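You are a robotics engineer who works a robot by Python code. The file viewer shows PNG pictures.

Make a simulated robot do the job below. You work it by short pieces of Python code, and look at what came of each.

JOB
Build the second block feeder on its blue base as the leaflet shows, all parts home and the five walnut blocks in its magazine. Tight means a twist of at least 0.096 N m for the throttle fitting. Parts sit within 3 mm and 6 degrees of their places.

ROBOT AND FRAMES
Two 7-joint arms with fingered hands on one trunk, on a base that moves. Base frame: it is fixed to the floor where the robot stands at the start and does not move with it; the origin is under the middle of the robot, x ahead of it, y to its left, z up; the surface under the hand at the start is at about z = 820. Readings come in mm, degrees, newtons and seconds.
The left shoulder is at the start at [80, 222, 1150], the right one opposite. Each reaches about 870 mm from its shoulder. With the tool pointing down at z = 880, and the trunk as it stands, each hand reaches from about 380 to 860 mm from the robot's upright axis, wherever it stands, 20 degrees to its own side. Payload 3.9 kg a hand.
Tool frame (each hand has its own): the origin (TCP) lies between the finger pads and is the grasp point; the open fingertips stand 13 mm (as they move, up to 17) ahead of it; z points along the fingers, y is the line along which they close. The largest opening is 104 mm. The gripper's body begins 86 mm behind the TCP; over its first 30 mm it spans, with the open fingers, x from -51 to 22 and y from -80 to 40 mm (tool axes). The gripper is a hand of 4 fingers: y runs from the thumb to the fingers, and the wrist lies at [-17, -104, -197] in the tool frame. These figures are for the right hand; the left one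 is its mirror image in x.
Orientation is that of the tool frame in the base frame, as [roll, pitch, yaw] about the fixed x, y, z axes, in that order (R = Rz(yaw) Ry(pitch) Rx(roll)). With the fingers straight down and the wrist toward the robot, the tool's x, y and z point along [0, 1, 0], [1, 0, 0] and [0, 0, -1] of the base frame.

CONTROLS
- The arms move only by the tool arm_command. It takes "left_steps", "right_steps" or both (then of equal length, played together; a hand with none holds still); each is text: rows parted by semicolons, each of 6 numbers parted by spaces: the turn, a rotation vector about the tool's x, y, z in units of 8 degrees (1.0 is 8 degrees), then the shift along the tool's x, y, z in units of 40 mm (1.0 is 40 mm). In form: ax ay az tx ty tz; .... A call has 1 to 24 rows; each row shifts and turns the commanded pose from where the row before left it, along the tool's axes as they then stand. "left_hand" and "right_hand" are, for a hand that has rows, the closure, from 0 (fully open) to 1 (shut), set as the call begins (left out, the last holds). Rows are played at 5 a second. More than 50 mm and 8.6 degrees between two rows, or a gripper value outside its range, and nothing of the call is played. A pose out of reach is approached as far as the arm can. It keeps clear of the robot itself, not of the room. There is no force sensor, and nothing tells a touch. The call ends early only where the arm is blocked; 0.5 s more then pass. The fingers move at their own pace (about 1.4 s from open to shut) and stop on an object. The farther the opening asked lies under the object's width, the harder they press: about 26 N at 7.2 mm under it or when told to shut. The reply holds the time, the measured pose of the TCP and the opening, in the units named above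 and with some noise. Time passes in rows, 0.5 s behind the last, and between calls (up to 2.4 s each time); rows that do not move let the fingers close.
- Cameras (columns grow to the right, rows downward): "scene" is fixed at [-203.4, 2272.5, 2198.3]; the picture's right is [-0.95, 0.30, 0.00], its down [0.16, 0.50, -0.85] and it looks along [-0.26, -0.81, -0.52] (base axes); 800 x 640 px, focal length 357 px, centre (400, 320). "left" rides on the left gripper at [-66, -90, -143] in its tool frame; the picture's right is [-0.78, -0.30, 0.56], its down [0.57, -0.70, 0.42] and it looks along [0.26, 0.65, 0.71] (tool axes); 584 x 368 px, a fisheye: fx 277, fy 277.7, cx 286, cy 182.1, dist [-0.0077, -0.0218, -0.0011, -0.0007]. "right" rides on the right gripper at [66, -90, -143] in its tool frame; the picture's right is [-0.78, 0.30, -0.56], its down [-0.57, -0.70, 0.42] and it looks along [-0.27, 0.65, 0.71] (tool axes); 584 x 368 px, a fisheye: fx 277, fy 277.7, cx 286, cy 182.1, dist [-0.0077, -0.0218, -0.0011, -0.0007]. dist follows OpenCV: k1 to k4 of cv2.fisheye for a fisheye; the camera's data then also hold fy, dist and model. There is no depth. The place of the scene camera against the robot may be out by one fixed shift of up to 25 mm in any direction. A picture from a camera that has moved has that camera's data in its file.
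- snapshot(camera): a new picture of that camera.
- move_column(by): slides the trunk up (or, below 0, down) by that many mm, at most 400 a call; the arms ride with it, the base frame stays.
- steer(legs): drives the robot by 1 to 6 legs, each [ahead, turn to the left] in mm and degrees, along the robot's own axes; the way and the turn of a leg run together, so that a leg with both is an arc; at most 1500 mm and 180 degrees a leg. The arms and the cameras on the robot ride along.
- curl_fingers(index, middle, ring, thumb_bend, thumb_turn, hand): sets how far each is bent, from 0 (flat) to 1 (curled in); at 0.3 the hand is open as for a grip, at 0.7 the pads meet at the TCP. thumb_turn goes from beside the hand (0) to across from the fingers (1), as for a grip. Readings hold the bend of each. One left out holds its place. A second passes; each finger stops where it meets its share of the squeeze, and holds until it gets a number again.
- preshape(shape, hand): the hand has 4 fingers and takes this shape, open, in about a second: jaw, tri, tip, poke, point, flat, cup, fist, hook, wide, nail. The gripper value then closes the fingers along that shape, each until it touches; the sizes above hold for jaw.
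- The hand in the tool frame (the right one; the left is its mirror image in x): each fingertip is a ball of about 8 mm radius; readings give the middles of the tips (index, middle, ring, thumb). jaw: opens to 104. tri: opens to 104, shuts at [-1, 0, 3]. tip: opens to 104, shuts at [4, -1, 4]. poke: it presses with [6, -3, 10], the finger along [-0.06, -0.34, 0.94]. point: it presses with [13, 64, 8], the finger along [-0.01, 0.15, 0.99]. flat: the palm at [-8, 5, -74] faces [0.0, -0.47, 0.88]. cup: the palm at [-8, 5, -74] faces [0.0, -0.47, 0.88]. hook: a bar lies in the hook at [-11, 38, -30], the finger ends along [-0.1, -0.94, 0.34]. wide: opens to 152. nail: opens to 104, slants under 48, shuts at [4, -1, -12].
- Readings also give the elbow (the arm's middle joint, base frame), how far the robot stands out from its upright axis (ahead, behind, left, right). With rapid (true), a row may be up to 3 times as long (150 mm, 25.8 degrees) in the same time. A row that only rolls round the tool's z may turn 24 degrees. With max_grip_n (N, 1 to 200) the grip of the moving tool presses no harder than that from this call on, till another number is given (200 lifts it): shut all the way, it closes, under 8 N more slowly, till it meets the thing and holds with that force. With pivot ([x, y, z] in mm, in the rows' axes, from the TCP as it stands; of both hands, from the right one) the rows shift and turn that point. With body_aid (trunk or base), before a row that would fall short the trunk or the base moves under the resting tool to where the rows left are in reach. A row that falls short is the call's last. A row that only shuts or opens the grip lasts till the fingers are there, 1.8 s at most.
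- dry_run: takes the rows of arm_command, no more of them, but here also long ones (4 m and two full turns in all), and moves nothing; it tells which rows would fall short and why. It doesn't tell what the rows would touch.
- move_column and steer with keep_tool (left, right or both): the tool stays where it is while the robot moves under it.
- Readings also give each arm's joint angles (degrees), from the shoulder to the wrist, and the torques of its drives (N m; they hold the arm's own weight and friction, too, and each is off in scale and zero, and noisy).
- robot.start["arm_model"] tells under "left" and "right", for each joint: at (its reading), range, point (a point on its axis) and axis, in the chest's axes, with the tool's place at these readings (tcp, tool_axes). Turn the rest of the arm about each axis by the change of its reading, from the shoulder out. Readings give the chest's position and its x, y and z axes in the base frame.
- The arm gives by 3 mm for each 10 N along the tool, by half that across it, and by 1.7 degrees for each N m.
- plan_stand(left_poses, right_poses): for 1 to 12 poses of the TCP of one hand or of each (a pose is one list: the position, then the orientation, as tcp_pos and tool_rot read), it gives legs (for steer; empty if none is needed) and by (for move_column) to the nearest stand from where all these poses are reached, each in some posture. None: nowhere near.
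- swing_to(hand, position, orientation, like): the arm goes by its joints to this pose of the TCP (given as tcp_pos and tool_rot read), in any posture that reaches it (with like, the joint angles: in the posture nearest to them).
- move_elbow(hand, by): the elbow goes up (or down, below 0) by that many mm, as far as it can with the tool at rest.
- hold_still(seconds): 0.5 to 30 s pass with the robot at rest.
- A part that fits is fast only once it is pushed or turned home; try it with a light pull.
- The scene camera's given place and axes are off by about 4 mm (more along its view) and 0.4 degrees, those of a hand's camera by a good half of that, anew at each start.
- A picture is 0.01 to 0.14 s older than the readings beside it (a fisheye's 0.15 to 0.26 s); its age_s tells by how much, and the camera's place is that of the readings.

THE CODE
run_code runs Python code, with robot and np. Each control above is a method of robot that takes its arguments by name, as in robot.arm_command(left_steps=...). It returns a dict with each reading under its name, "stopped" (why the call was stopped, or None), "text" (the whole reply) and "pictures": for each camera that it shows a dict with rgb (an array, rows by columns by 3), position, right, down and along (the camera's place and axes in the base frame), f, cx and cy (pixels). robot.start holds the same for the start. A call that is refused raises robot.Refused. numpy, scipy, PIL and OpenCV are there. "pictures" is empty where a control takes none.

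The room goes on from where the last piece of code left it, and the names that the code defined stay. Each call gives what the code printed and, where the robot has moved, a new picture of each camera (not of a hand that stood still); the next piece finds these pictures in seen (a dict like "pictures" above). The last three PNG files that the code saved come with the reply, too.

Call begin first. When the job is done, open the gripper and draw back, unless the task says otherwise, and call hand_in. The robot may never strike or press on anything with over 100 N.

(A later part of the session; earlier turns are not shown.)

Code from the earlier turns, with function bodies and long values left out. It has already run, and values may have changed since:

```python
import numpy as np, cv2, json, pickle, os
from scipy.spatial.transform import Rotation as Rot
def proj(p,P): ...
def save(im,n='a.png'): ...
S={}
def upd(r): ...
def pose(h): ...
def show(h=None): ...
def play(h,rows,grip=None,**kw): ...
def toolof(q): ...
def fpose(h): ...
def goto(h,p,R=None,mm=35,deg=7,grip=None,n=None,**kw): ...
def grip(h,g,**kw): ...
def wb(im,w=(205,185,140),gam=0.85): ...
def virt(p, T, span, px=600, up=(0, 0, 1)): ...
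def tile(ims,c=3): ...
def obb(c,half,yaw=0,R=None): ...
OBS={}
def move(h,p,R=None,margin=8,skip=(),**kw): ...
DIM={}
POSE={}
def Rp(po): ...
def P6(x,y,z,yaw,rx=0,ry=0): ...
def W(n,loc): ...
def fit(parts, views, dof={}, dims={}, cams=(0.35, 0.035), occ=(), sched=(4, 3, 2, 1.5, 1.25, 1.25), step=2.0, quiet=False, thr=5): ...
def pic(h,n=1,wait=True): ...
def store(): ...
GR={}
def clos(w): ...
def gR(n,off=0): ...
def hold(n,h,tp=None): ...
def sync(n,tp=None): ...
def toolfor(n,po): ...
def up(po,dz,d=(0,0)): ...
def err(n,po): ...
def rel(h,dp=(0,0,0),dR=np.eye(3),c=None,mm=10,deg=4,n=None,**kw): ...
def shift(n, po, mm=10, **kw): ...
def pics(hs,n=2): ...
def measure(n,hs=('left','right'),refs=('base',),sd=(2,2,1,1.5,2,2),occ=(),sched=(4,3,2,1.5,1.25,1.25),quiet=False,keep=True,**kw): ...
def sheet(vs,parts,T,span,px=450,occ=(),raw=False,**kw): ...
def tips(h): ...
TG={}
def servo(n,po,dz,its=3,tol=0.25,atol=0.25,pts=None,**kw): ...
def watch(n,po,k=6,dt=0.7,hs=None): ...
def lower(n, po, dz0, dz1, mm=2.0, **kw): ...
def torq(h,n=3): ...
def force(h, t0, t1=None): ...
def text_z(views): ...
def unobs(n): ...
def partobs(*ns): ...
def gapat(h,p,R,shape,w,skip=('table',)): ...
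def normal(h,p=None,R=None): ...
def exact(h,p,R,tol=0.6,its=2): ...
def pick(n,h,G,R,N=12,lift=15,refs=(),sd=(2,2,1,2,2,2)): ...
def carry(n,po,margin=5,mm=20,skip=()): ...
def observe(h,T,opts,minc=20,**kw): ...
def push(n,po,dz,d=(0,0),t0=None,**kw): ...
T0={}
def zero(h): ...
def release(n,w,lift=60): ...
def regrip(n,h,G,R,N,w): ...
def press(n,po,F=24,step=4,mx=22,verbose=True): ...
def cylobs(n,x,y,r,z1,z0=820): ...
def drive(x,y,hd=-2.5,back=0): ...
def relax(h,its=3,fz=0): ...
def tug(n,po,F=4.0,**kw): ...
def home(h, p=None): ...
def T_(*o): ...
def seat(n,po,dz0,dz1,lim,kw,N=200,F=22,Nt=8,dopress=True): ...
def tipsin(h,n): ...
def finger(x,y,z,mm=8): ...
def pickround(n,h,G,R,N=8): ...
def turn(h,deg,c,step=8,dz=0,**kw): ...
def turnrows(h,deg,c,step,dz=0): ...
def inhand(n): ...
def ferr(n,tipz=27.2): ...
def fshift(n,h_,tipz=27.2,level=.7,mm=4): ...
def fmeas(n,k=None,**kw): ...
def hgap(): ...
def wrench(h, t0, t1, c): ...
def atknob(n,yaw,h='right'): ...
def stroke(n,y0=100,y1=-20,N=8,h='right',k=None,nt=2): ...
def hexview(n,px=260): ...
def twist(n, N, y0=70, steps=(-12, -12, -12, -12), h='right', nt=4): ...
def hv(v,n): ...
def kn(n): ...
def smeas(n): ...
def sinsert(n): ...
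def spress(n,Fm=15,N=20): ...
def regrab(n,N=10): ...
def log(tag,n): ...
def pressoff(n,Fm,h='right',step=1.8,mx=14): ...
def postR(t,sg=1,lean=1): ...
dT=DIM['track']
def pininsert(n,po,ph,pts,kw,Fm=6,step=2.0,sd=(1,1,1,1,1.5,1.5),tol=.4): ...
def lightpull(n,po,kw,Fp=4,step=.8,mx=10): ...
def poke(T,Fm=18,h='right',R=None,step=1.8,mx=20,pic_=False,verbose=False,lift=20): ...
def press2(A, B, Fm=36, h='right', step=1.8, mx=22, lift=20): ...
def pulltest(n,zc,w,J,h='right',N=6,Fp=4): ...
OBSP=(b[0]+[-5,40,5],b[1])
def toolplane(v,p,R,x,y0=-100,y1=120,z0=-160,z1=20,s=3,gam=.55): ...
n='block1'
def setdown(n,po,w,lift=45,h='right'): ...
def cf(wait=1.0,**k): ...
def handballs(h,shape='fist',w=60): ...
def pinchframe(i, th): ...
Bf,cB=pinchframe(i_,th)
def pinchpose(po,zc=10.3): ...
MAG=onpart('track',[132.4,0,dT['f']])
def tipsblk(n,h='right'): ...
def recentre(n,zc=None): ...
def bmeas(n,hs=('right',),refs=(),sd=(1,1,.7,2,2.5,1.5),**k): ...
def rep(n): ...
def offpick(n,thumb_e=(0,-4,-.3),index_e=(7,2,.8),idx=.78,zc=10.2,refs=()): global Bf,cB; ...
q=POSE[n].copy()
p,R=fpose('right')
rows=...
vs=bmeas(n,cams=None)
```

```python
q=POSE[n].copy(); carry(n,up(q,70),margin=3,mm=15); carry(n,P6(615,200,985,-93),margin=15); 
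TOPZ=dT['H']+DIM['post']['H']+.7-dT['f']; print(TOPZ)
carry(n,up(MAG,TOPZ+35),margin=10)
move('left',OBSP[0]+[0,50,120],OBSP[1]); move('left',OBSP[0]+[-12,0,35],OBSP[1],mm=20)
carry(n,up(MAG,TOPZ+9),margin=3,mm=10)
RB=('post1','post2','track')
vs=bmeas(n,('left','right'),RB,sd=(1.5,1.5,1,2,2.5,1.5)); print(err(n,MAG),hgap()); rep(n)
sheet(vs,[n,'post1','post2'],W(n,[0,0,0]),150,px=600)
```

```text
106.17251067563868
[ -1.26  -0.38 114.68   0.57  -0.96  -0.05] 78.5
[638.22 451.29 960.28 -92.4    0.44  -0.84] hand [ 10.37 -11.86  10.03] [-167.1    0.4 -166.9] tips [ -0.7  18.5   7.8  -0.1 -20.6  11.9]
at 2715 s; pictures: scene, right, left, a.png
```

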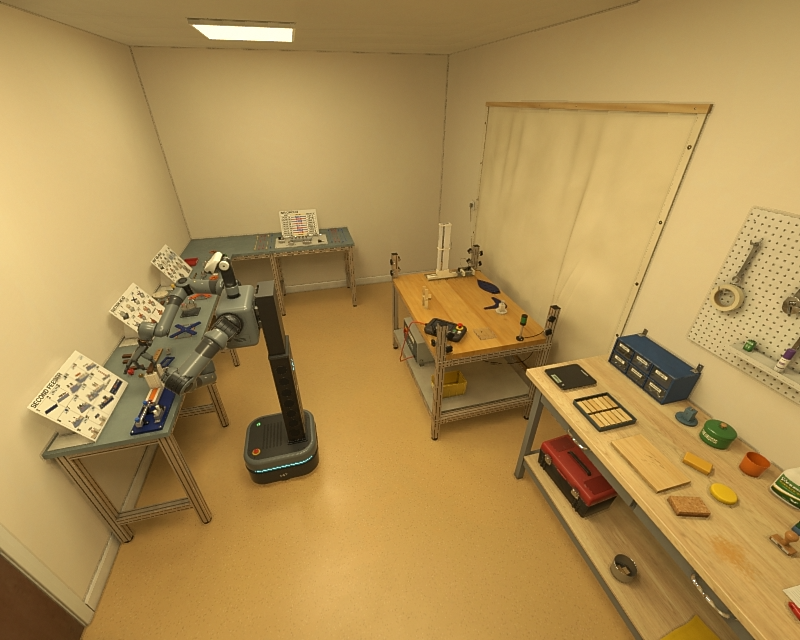

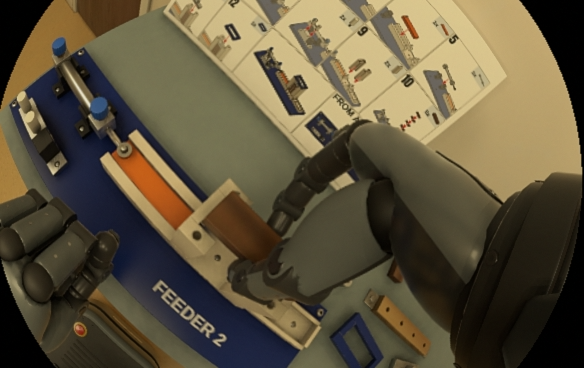

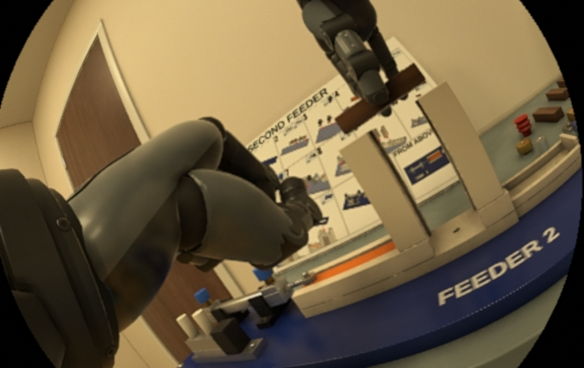

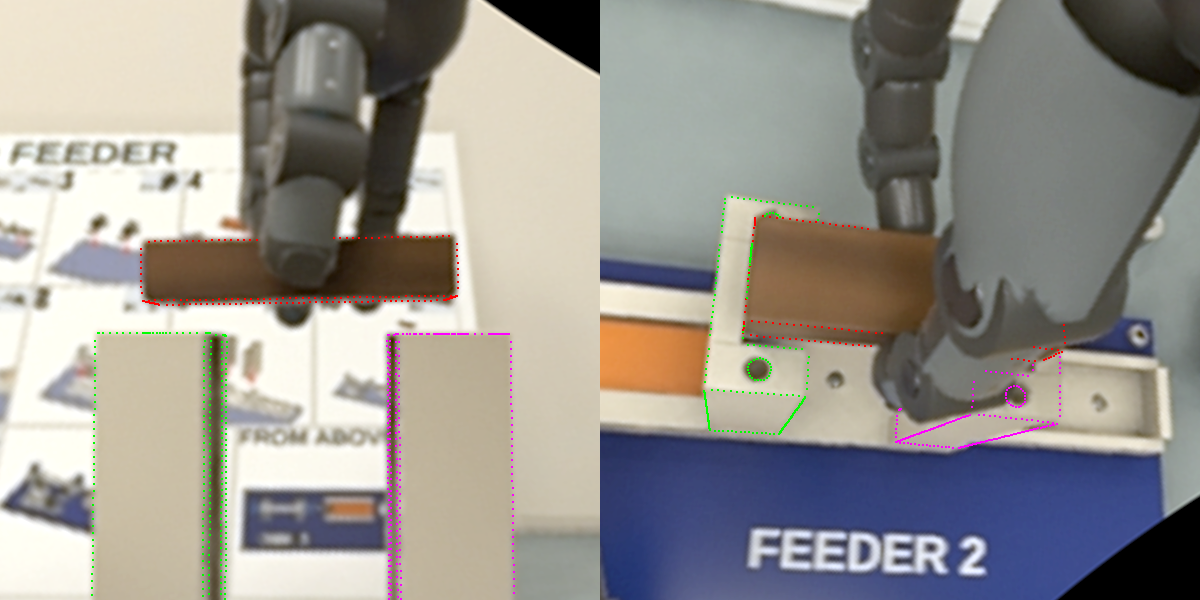

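```python
def mouth():
    Hh=DIM['post']['H']; xb=DIM['post']['xb']; a=W('post1',[xb,0,Hh]); b=W('post2',[xb,0,Hh]); c=((a+b)/2-MAG[:3])@Rp(MAG); return c,np.linalg.norm(a-b)
print(mouth())
def magpose(dz):
    c=mouth()[0]; q=up(MAG,dz); q[:3]+=Rp(MAG)@np.r_[c[:2]*min(1,dz/TOPZ),0]; return q
def bservo(n,dz,its=3,tol=.45,hs=('left','right')):
    for i in range(its):
        po=magpose(dz); shift(n,po,mm=6); vs=bmeas(n,hs,RB); e=err(n,po); print(dz,e)
        if np.abs(e[:2]).max()<tol and abs(e[5])<.6: break
    return vs
def bdown(n,dz,Fm=2.0,mm=3):
    e=err(n,magpose(dz)); d=Rp(MAG)@np.r_[np.clip(-e[:2]*.7,-1,1),0]+[0,0,-e[2]]
    dR=Rot.from_rotvec(-np.radians(Rp(MAG)@e[3:])*.5).as_matrix()
    rel('right',d,dR,POSE[n][:3],mm=mm); vs=bmeas(n,('left','right'),RB); F=force('right',T0['right']); e=err(n,magpose(dz)); print(dz,e,'F',F,'hand',GR[n][1]); return vs,F,e
vs=bservo(n,TOPZ+3); zero('right')
for dz in (TOPZ,TOPZ-3,TOPZ-7,TOPZ-15):
    vs,F,e=bdown(n,dz)
    if F[2]>2 or e[2]>2 or abs(e[4])>3: break
sheet(vs,[n,'post1','post2'],W(n,[0,0,0]),150,px=600)
```

```text
(array([ -0.33,  -0.61, 106.24]), np.float64(76.73722317980861))
109.17251067563868 [-0.54  0.67  0.49 -0.18  0.25 -0.15]
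109.17251067563868 [-0.44 -0.66  0.25 -0.1   0.21 -0.08]
109.17251067563868 [-0.33  0.72 -0.14  0.54 -0.27 -0.45]
106.17251067563868 [-0.53 -0.02  0.34 -0.2   0.14 -0.21] F [ 0.33  0.13 -0.25] hand [ 11.35 -11.67   9.89]
103.17251067563868 [-0.8  -0.1   0.05 -0.21  1.41 -0.55] F [ 0.22  0.04 -0.18] hand [ 12.45 -11.46   9.92]
99.17251067563868 [-0.58  0.33  0.    0.12 -0.1   0.33] F [ 0.28  0.39 -0.43] hand [ 12.27 -11.37   9.82]
91.17251067563868 [-0.8   0.44  0.08  0.46  0.13  0.5 ] F [ 0.42  0.65 -0.67] hand [ 13.6  -11.     9.91]
at 2724 s; pictures: scene, right, a.png
```

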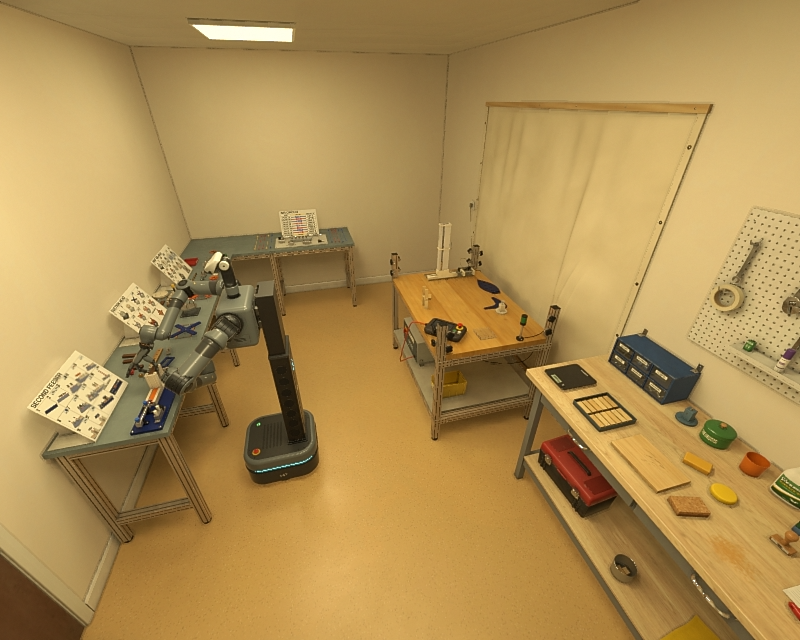

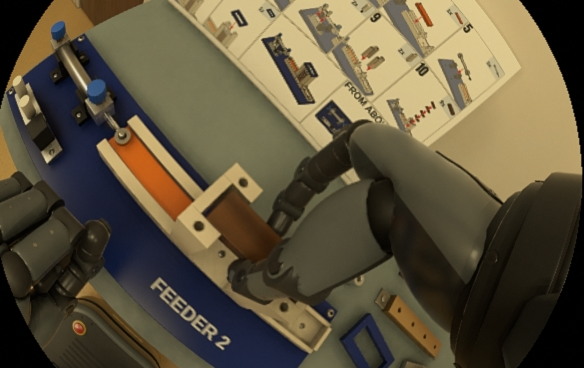

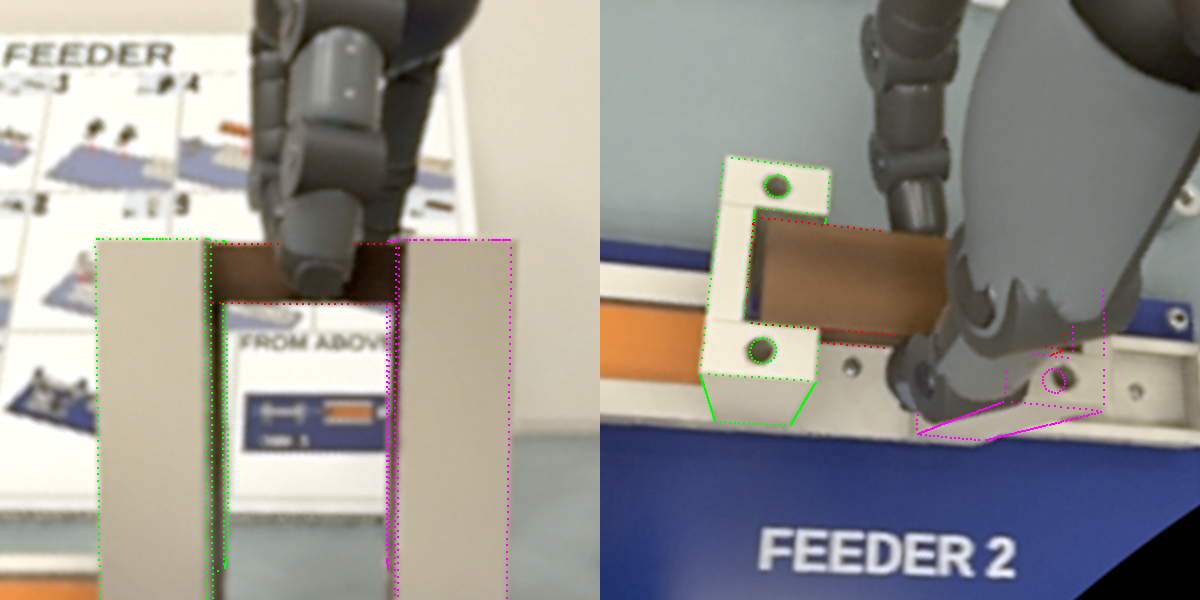

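```python
h_,a_,B_h=GR[n]; GR[n]=(h_,np.array([10.45,-11.8,10.0]),B_h)
def loc_err(n,dz):
    # the held block's place from the hand's own camera, with the in-hand pose kept
    vs=pics(['left','right'],2); fit(['track','post1','base'],vs,step=1.5,thr=3,quiet=True,occ=(n,'post2')); sync(n,toolof(vs[1])); return vs,err(n,magpose(dz))
vs,e=loc_err(n,TOPZ-15); print(e)
rel('right',Rp(MAG)@np.r_[-e[:2],0],mm=1.5); vs,e=loc_err(n,TOPZ-15); print(e,force('right',T0['right']))
sheet(vs,[n,'post1','post2'],W(n,[0,0,0]),150,px=600)
```

```text
[2.51 0.47 0.09 0.47 0.13 0.5 ]
[ 0.05 -0.12  0.05  0.43  0.14  0.49] [ 0.42  0.43 -0.42]
at 2725 s; pictures: scene, a.png
```

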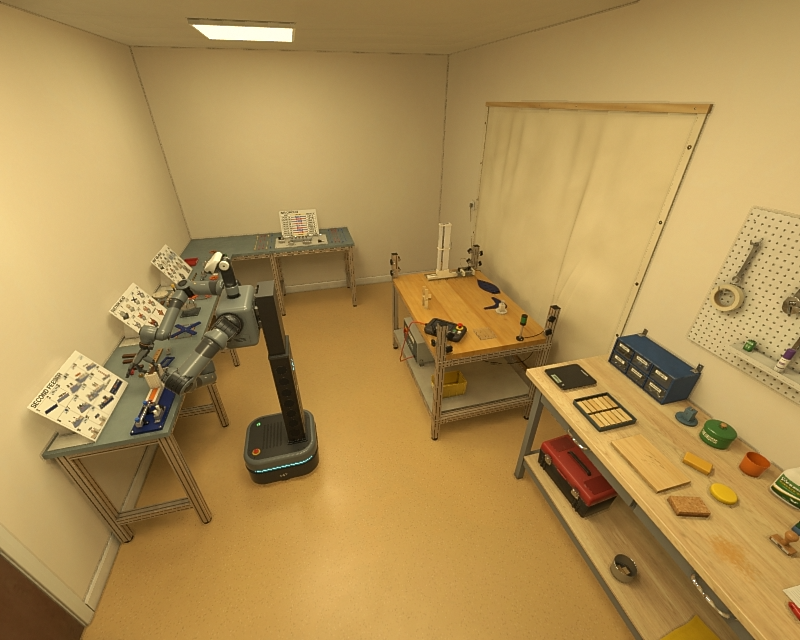

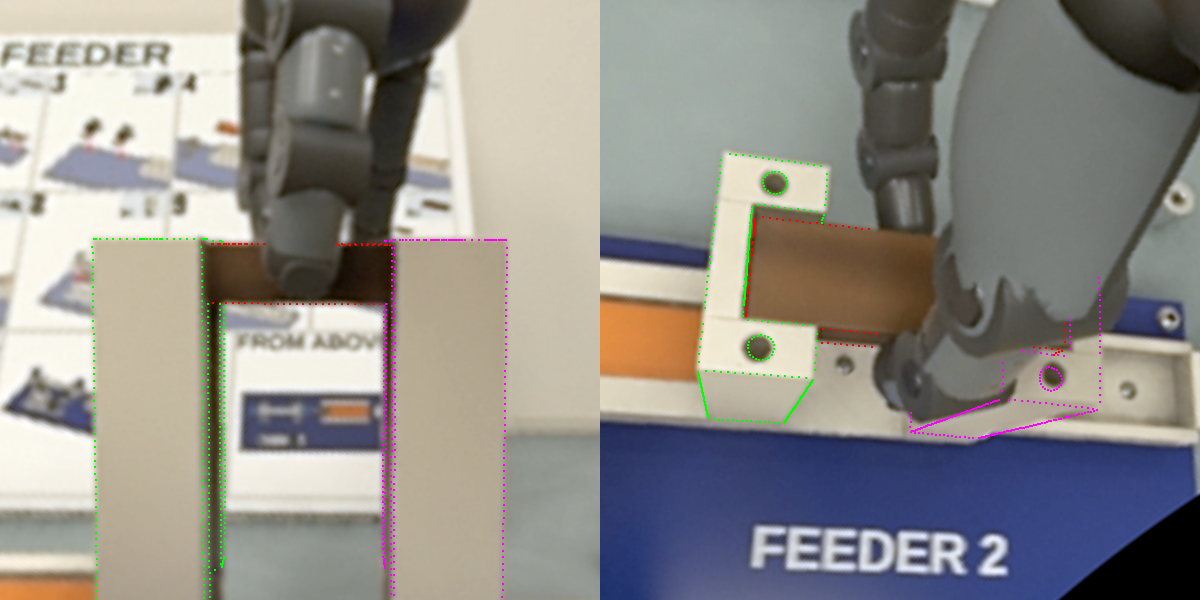

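```python
def bgo(n,dzs,e,Fm=2.0,mm=4):
    for dz in dzs:
        e=err(n,magpose(dz)); rel('right',Rp(MAG)@np.r_[np.clip(-e[:2]*.7,-.8,.8),-e[2]],mm=mm)
        vs,e=loc_err(n,dz); F=force('right',T0['right']); print(dz,e,'F',F,S['right_fingertips'][0],S['right_fingertips'][3])
        if F[2]>Fm or np.abs(F[:2]).max()>3: break
    return vs,e,F
vs,e,F=bgo(n,(78,64,50,38,28,20),e)
sheet(vs,[n,'post1','post2'],up(MAG,65)[:3],190,px=600,gam=.6)
```

```text
78 [-0.42 -0.07 -0.06  0.45  0.12  0.46] F [ 1.56  0.05 -0.86] [6.9, 3.0, -1.8] [15.5, -32.9, 3.3]
64 [-0.22 -0.44 -0.1   0.45  0.12  0.45] F [ 2.22  0.46 -0.04] [6.9, 3.0, -1.8] [15.5, -32.9, 3.3]
50 [-0.1   0.17  0.05  0.35  0.13  0.49] F [ 2.98  0.06 -0.8 ] [6.9, 3.0, -1.8] [15.5, -32.9, 3.3]
38 [ 0.15 -0.61 -0.12  0.36  0.07  0.41] F [ 4.3   0.41 -0.6 ] [6.5, 4.5, -1.9] [15.2, -34.0, 3.7]
at 2733 s; pictures: scene, right, a.png
```

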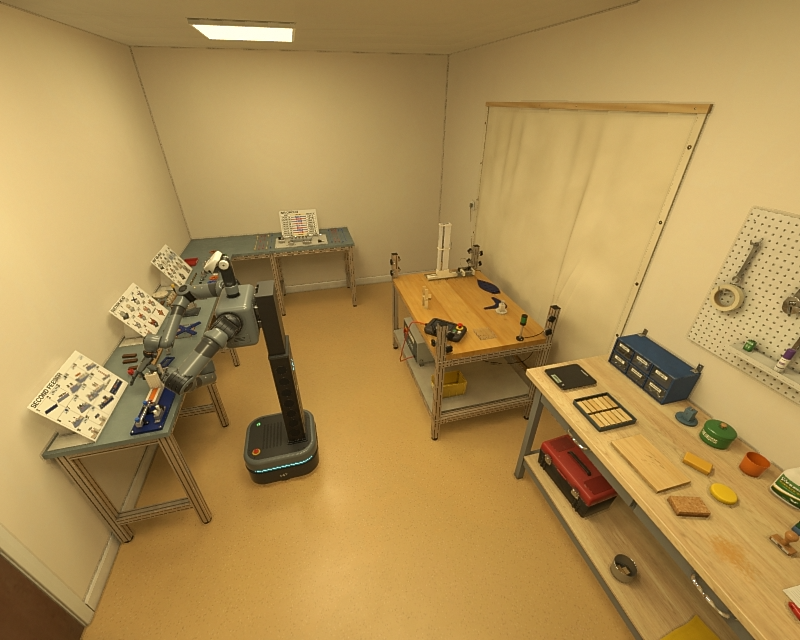

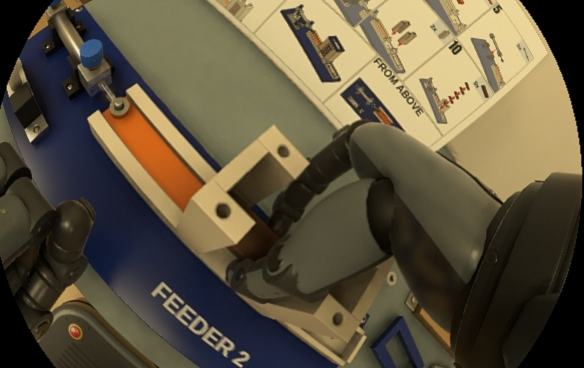

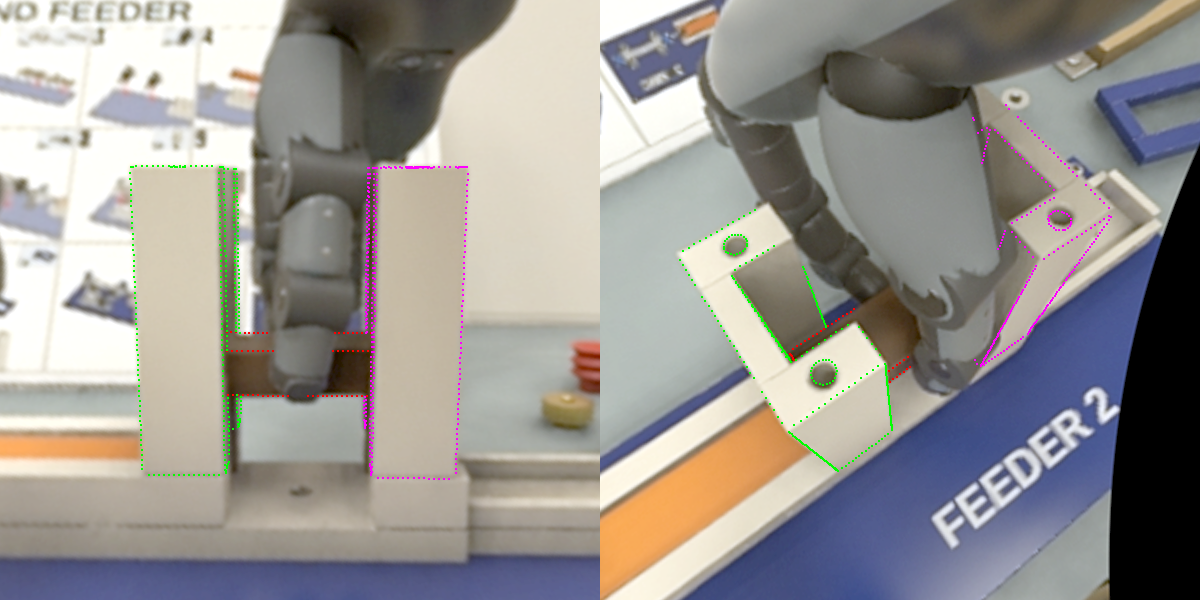

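```python
zero('right')
vs,e,F=bgo(n,(30,23,18,15,12,10,8,6),e,Fm=1.3,mm=3)
sheet(vs,[n,'post1','post2'],up(MAG,65)[:3],190,px=600,gam=.6)
```

```text
30 [-0.5  -0.13  0.91  0.35  0.09  0.47] F [-1.9   0.21 -0.34] [6.5, 4.5, -1.9] [15.2, -34.0, 3.7]
23 [ 0.18 -0.2  -1.03  0.38  0.09  0.46] F [-0.2  -0.25  0.02] [7.2, 2.9, -2.4] [15.2, -34.0, 3.7]
18 [-0.27 -0.23  1.    0.38  0.09  0.46] F [-0.06 -0.16 -0.1 ] [7.2, 2.9, -2.4] [15.2, -34.0, 3.7]
15 [-0.19  0.39 -0.21  0.35  0.13  0.5 ] F [-0.35  0.42  1.89] [7.2, 2.9, -2.4] [15.2, -34.0, 3.7]
at 2739 s; pictures: scene, right, a.png
```

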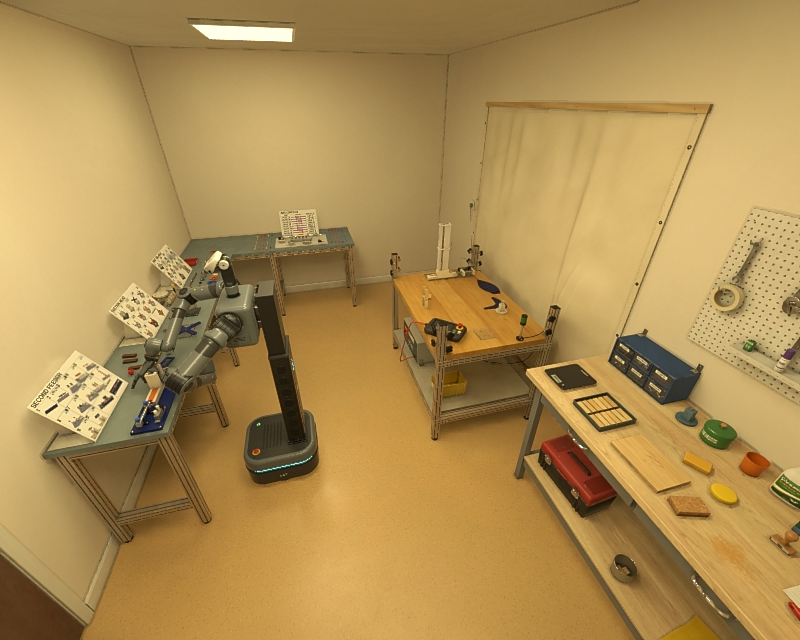

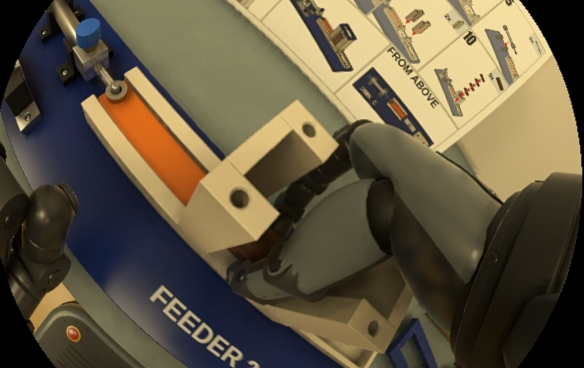

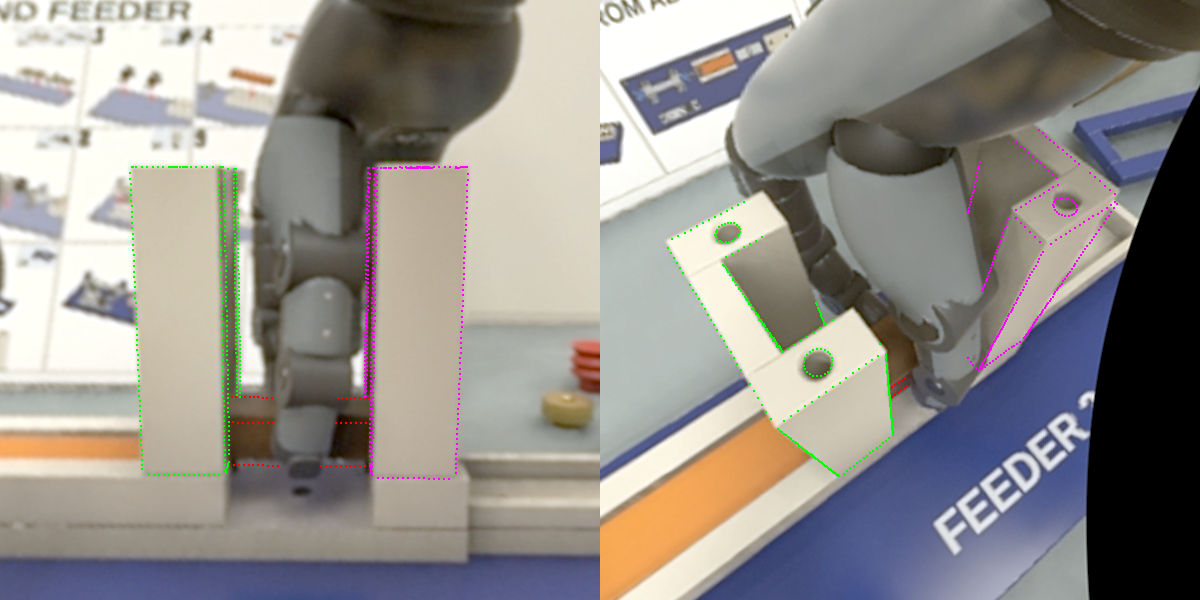

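```python
rel('right',[0,0,.8],mm=1)
cf(index=.63,wait=.5)
rel('right',Rp(MAG)@[0,-3,.5],mm=1.5); del GR[n]
upd(robot.hold_still(seconds=.5))
vs=pics(['left','right'],3); POSE[n]=MAG.copy()
sheet(vs,[n,'post1','post2'],up(MAG,40)[:3],150,px=600,gam=.6)
```

```text
{'index': 0.63} index [7.6, 16.8, 4.4] thumb [15.2, -34.0, 3.7] [0.63, 0.0, 0.0, 0.37, 0.9]
at 2743 s; pictures: scene, right, a.png
```

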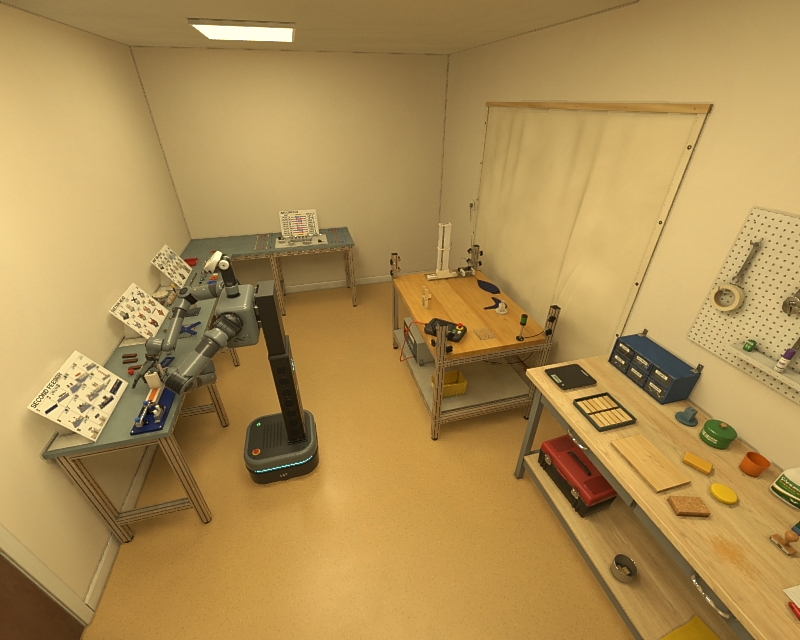

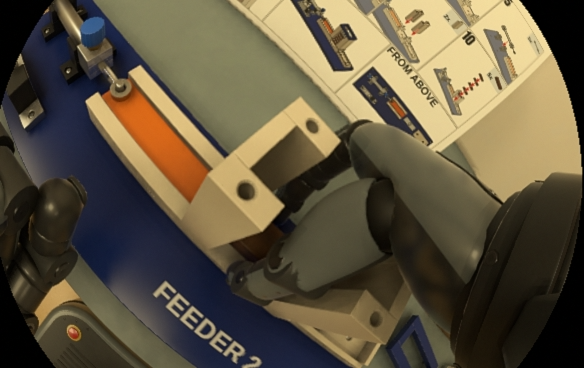

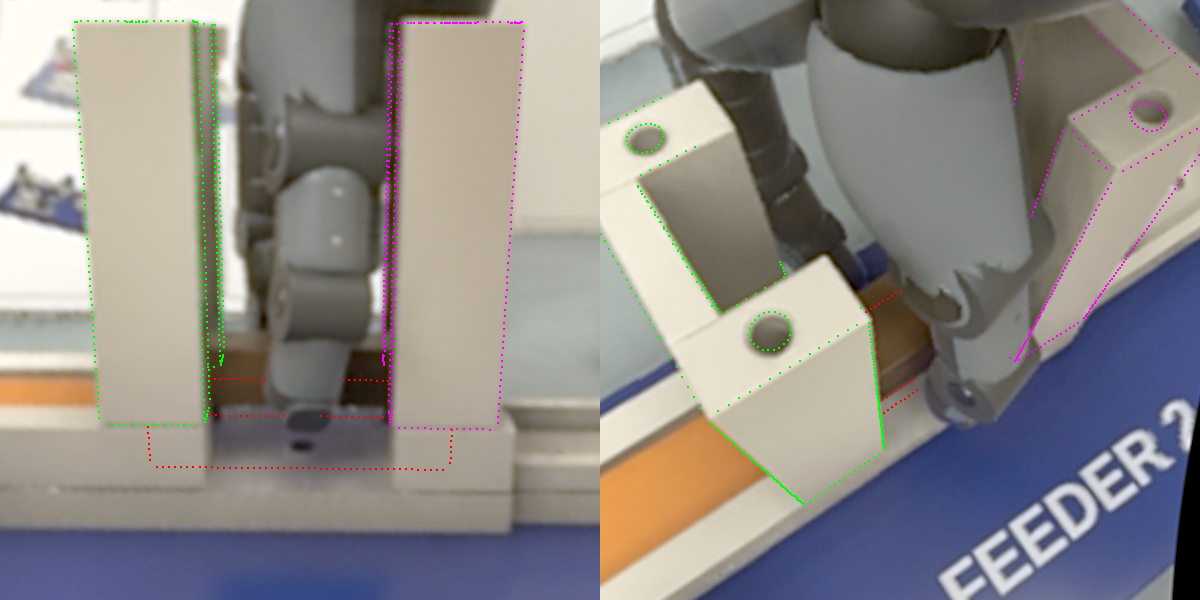

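```python
rel('right',Rp(MAG)@[0,-4,1.0],mm=1.5); upd(robot.hold_still(seconds=1)); tips('right'); print(force('right',T0['right']))
vs=pics(['left','right'],3)
save(tile([wb(virt(v,up(MAG,20)[:3],90,600)['rgb'],gam=.6) for v in vs],2))
```

```text
right w 35.5 [[7.6, 16.8, 4.4], [-11.3, 105.0, -19.0], [-39.6, 96.5, -23.7], [15.2, -34.0, 3.7]] [0.63, 0.0, 0.0, 0.37, 0.9]
[-2.76 -0.31  0.37]
at 2746 s; pictures: scene, right, a.png
```

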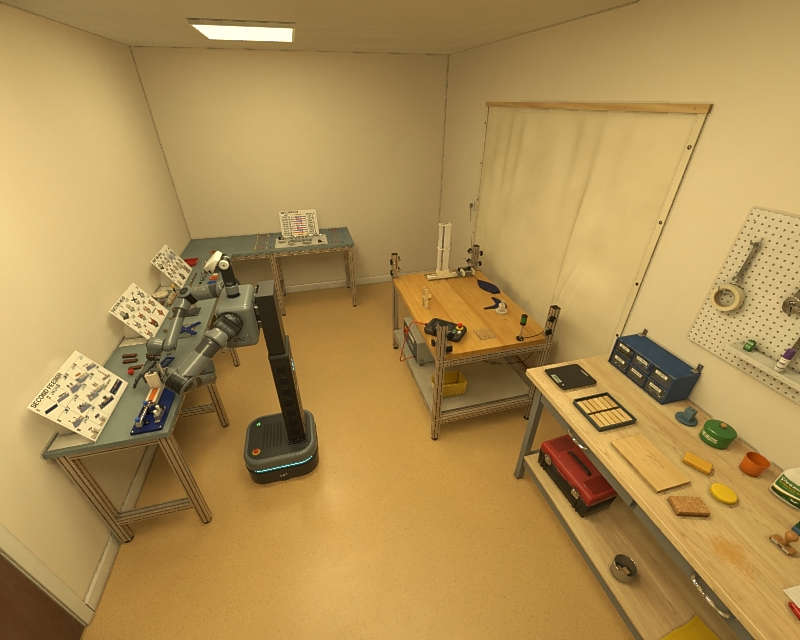

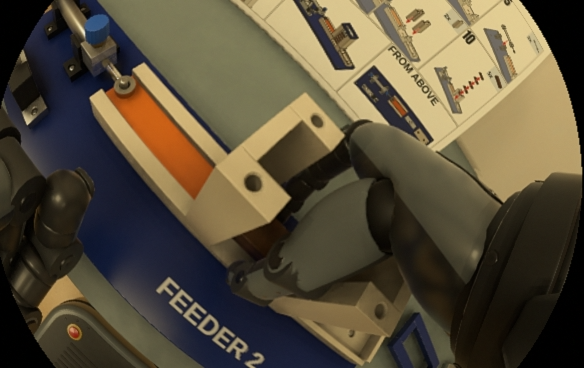

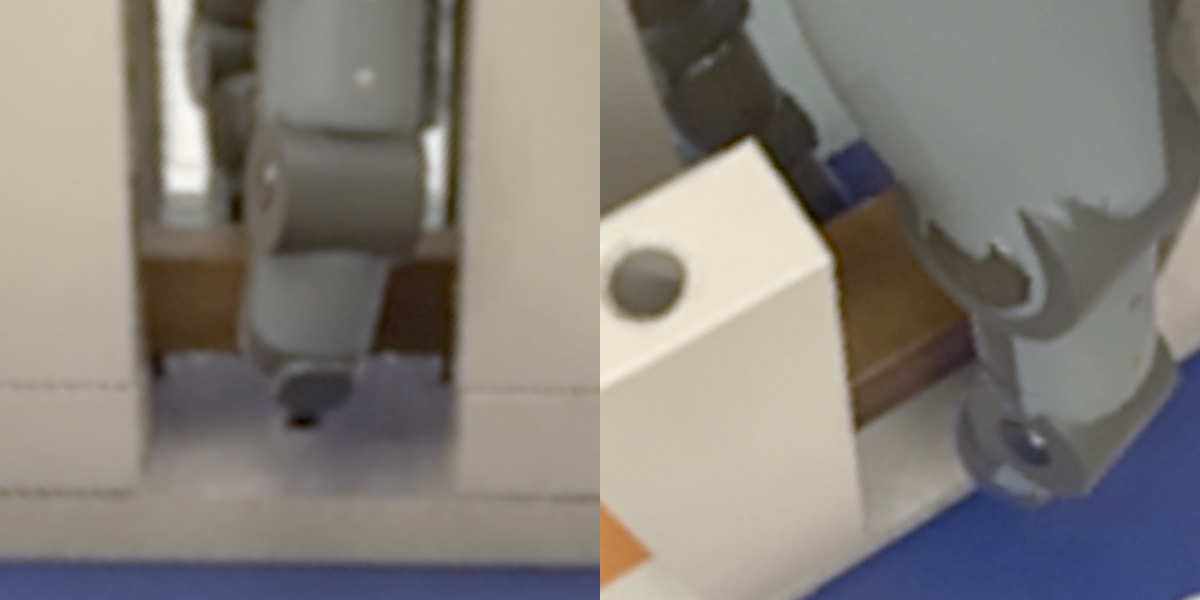

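```python
zero('right'); ims=[]
for i in range(4):
    rel('right',[0,0,-1.8],mm=1.8); F=force('right',T0['right']); print('down',F)
    if F[2]>1.6: rel('right',[0,0,1.0],mm=1); break
zero('right')
def thumbin():
    p,R=fpose('right'); return ((np.array(S['right_fingertips'])@R.T+p-MAG[:3])@Rp(MAG))[[0,3]].round(1).ravel()
def blockdown(v,dz=0):
    # brightness of the window just above the stack, seen from the front
    X=np.array([[x,-12.3,dz+z] for x in(-17,-15,15,17) for z in(3,5,7)])@Rp(MAG).T+MAG[:3]; uv=proj(v,X).round().astype(int)
    return v['rgb'][uv[:,1],uv[:,0]].mean(0).round()
print(thumbin())
for i in range(8):
    rel('right',Rp(MAG)@[0,1.3,0],mm=1.3); v=pics(['left'],2)[0]; F=force('right',T0['right']); b=blockdown(v); print(i,thumbin(),F,b); ims.append(wb(virt(v,up(MAG,15)[:3],70,300)['rgb'],gam=.6))
    if i==0: b0=b
    if b[2]<.7*b0[2] or F[0]<-4.5: break
rel('right',Rp(MAG)@[0,-4,0],mm=2); v=pics(['left'],2)[0]; print(blockdown(v)); ims.append(wb(virt(v,up(MAG,15)[:3],70,300)['rgb'],gam=.6))
save(tile(ims,5))
```

```text
down [-0.54 -0.55  0.93]
down [ 0.38 -0.44  1.95]
[ -2.8  20.3  12.3   1.6 -29.4  24.7]
0 [ -3.4  22.4  11.8   0.9 -27.3  24.1] [-0.17  0.21 -0.75] [38. 32. 26.]
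1 [ -3.5  23.4  12.6   0.9 -26.3  24.9] [-0.72 -0.23 -0.46] [40. 32. 26.]
2 [ -3.8  25.4  13.2   0.6 -24.3  25.5] [-0.77  0.   -0.28] [42. 35. 28.]
3 [ -4.   27.2  13.6   0.3 -22.5  25.9] [-0.73  0.1  -0.9 ] [42. 35. 27.]
4 [ -3.5  27.8  12.6   0.9 -21.9  24.9] [-0.87 -0.34  0.13] [44. 36. 28.]
5 [ -3.7  28.8  12.7   0.3 -21.2  25.6] [-0.32  0.04 -1.94] [43. 35. 28.]
6 [ -3.3  29.8  12.2   1.9 -19.7  24.2] [-0.43 -0.29 -0.79] [25. 13.  4.]
[21. 12.  5.]
at 2758 s; pictures: scene, right, a.png
```

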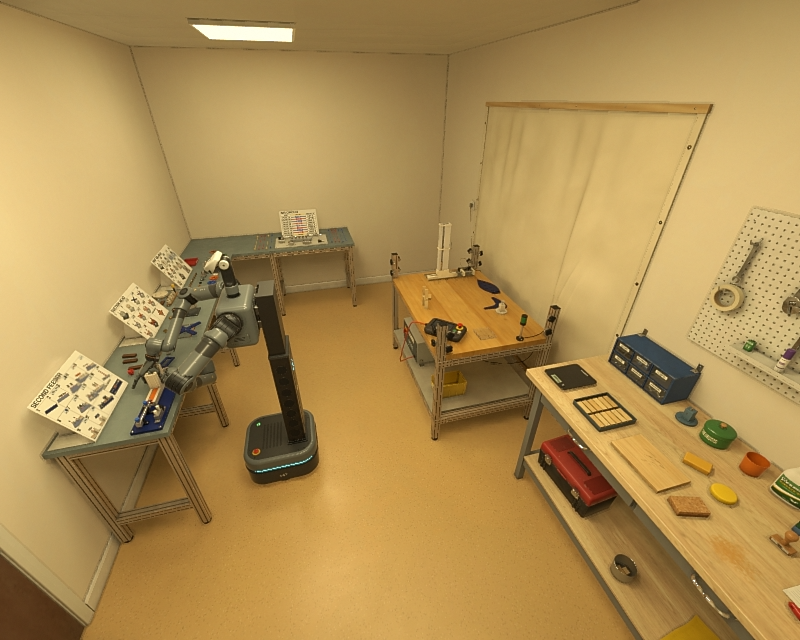

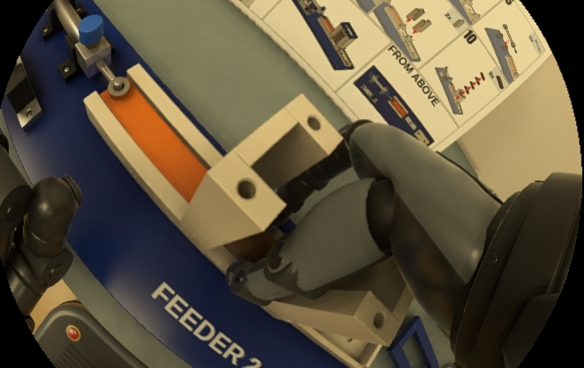

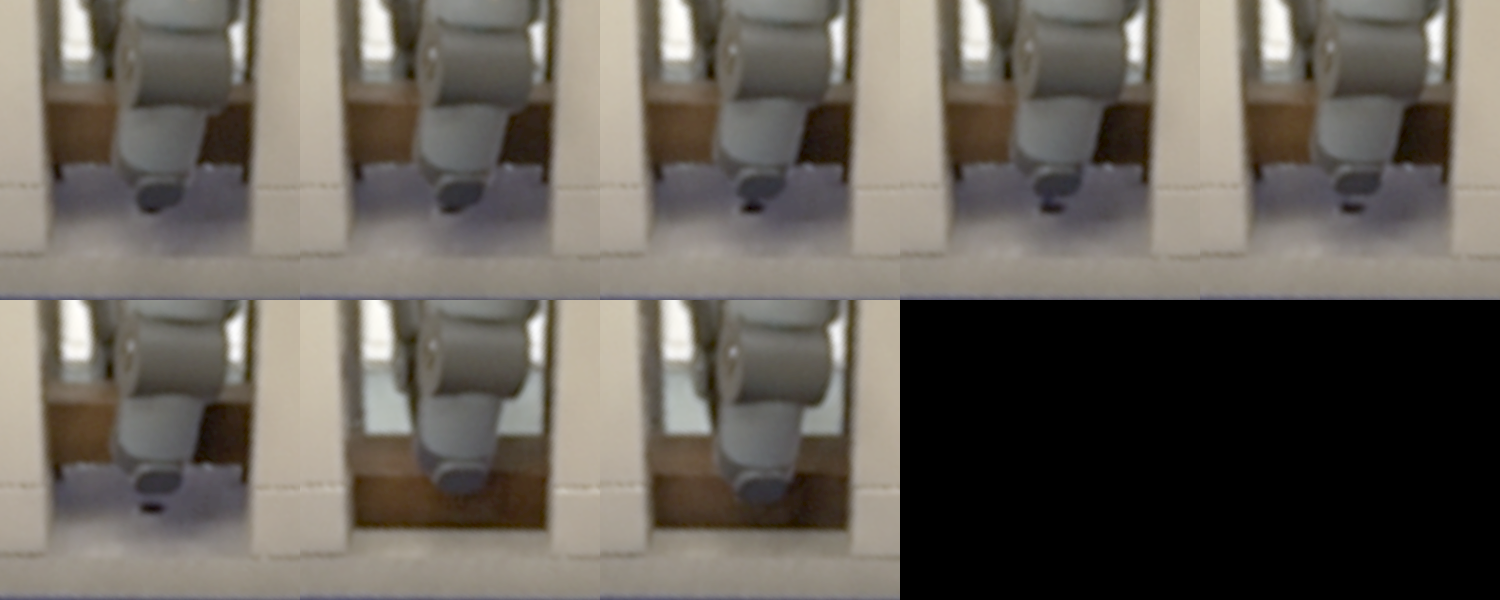

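```python
rel('right',Rp(MAG)@[-.7,0,3],mm=2); rel('right',[0,0,60],mm=6); rel('right',[0,0,65],mm=10)
move('right',pose('right')[0]+[0,0,25])
upd(robot.preshape(shape='tip',hand='right')); grip('right',clos(40),max_grip_n=200); upd(robot.hold_still(seconds=1))
VV=pics(['left'],3)
observe('right',up(MAG,14)[:3],[(230,180,72),(250,185,70),(240,200,70)]); VV+=pics(['right'],3)
observe('right',up(MAG,10)[:3],[(200,262,35),(220,255,35)]); VV+=pics(['right'],3)
fit([n,'post1','post2','track','slide','tray'],VV,dof={n:(1,.7,.4,.7,1,.5),'post1':(.3,.3,.2,.5,.5,.5),'post2':(.3,.3,.2,.5,.5,.5)},step=1.2,thr=3,quiet=True,sched=(3,2,1.5,1.25,1.25))
print(err(n,MAG),err('post1',TG['postL']),err('post2',TG['postR'])); partobs(n,'post1','post2'); store()
sheet(VV,[n,'post1','post2','track'],up(MAG,20)[:3],140,px=450,gam=.6,raw=True)
```

```text
observer at 230 180 72 [79.1, 50.7, -92.3, 119.5, 60.0, -78.4, 103.8]
observer at 200 262 35 [71.9, 44.0, -108.8, 74.4, 39.1, 36.0, 46.3]
[-0.38 -0.61  1.02  0.43 -0.32  0.12] [ 0.35  0.13  0.81  0.12 -0.21  0.12] [ 0.46 -0.13  1.   -0.19  0.01 -0.66]
at 2778 s; pictures: scene, right, a.png
```

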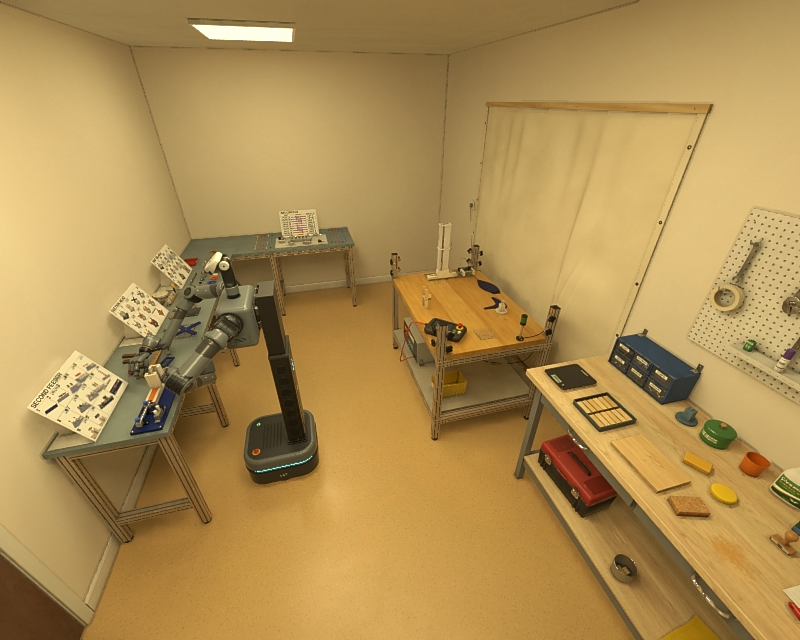

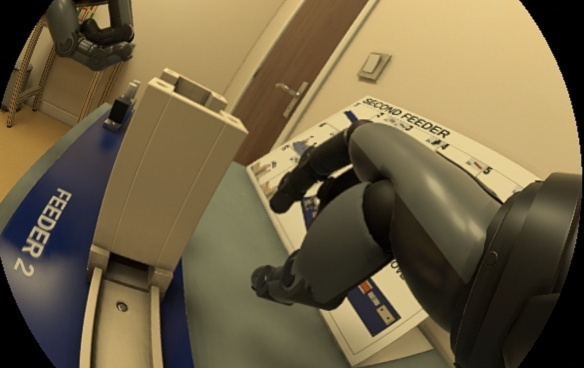

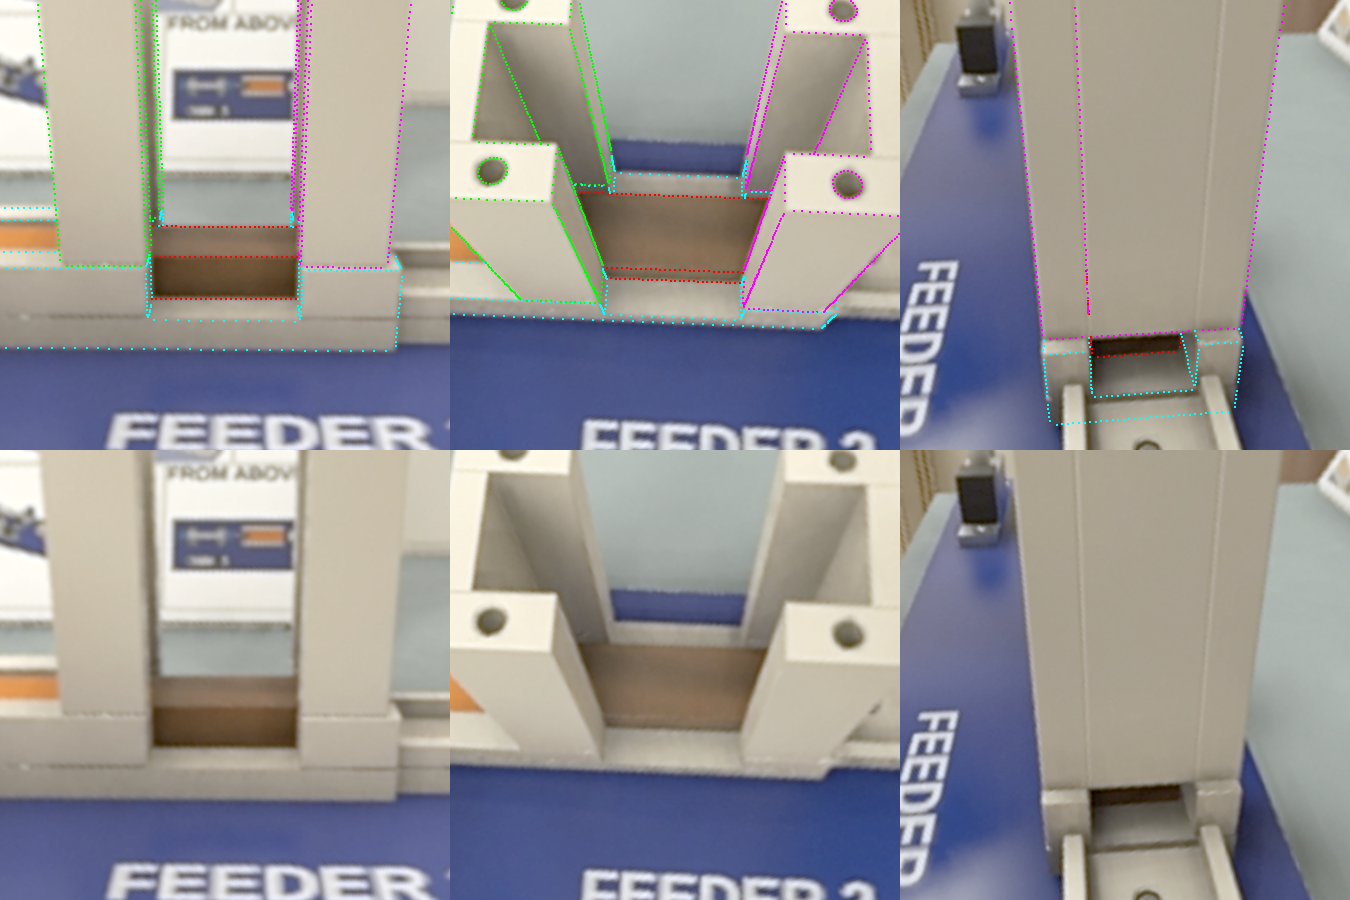

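```python
rel('right',[0,-40,90],mm=20); upd(robot.preshape(shape='fist',hand='right'))
move('left',pose('left')[0]+[10,60,110])
home('right'); home('left')
drive(195,-480,back=0)
n='block5'; T=W(n,[0,0,14]); VB5=[]
for o in [[(230,180,65),(250,180,60)],[(230,120,50),(250,130,50)],[(240,215,55),(260,220,55)]]:
    if observe('right',T,o,minc=30): VB5+=[pic('right',3)]
print(POSE[n]); fit([n],VB5,dof={n:(2,2,.3,2,0,0)},step=1.2,thr=3,cams=(.7,.1),sched=(6,4,3,2,1.5,1.25))
sheet(VB5,[n],T,260,px=450); show()
```

```text
DRY: left hand would fall short: row 2 (row 2: joint 4 at its end (1 is at the shoulder); short by 17.0 mm and 0.0 degrees; the last pose is in reach with the trunk moved by 50.0 mm; with body_aid the robot looks for a place from which the rows are in reach)
at [191.6, -478.5, -3.2]
observer at 230 180 65 [45.2, 49.8, -58.4, 93.3, 24.8, -59.0, 60.1]
observer at 230 120 50 [62.2, 27.6, -72.5, 73.4, 25.5, -76.7, 48.4]
observer at 240 215 55 [56.0, 55.5, -67.3, 86.2, 60.7, -38.5, -1.7]
[ 863.32 -629.75  820.19  -91.14    0.      0.  ]
block5 [ 862.88 -629.86  820.07  -90.99    0.      0.  ] sd [0.46 0.46 0.26 0.1  0.   0.  ] n 772 inl 0.96
left [742.3, -281.0, 1129.6] [-179.8, 0.1, 89.2] w 0.0 q [45.3, 84.0, -33.8, 133.1, 63.8, -78.9, 63.5] elb [408.8, -2.4, 1255.0]
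right [887.1, -724.5, 913.8] [179.6, 16.7, 133.4] w 0.1 q [56.0, 55.5, -67.3, 86.2, 60.7, -38.5, -1.7] elb [464.1, -905.3, 1176.2]
base [191.6, -478.5, -3.3] chest [192.3, -480.1, 1240.7] t 2813.4
at 2813 s; pictures: scene, right, left, a.png
```

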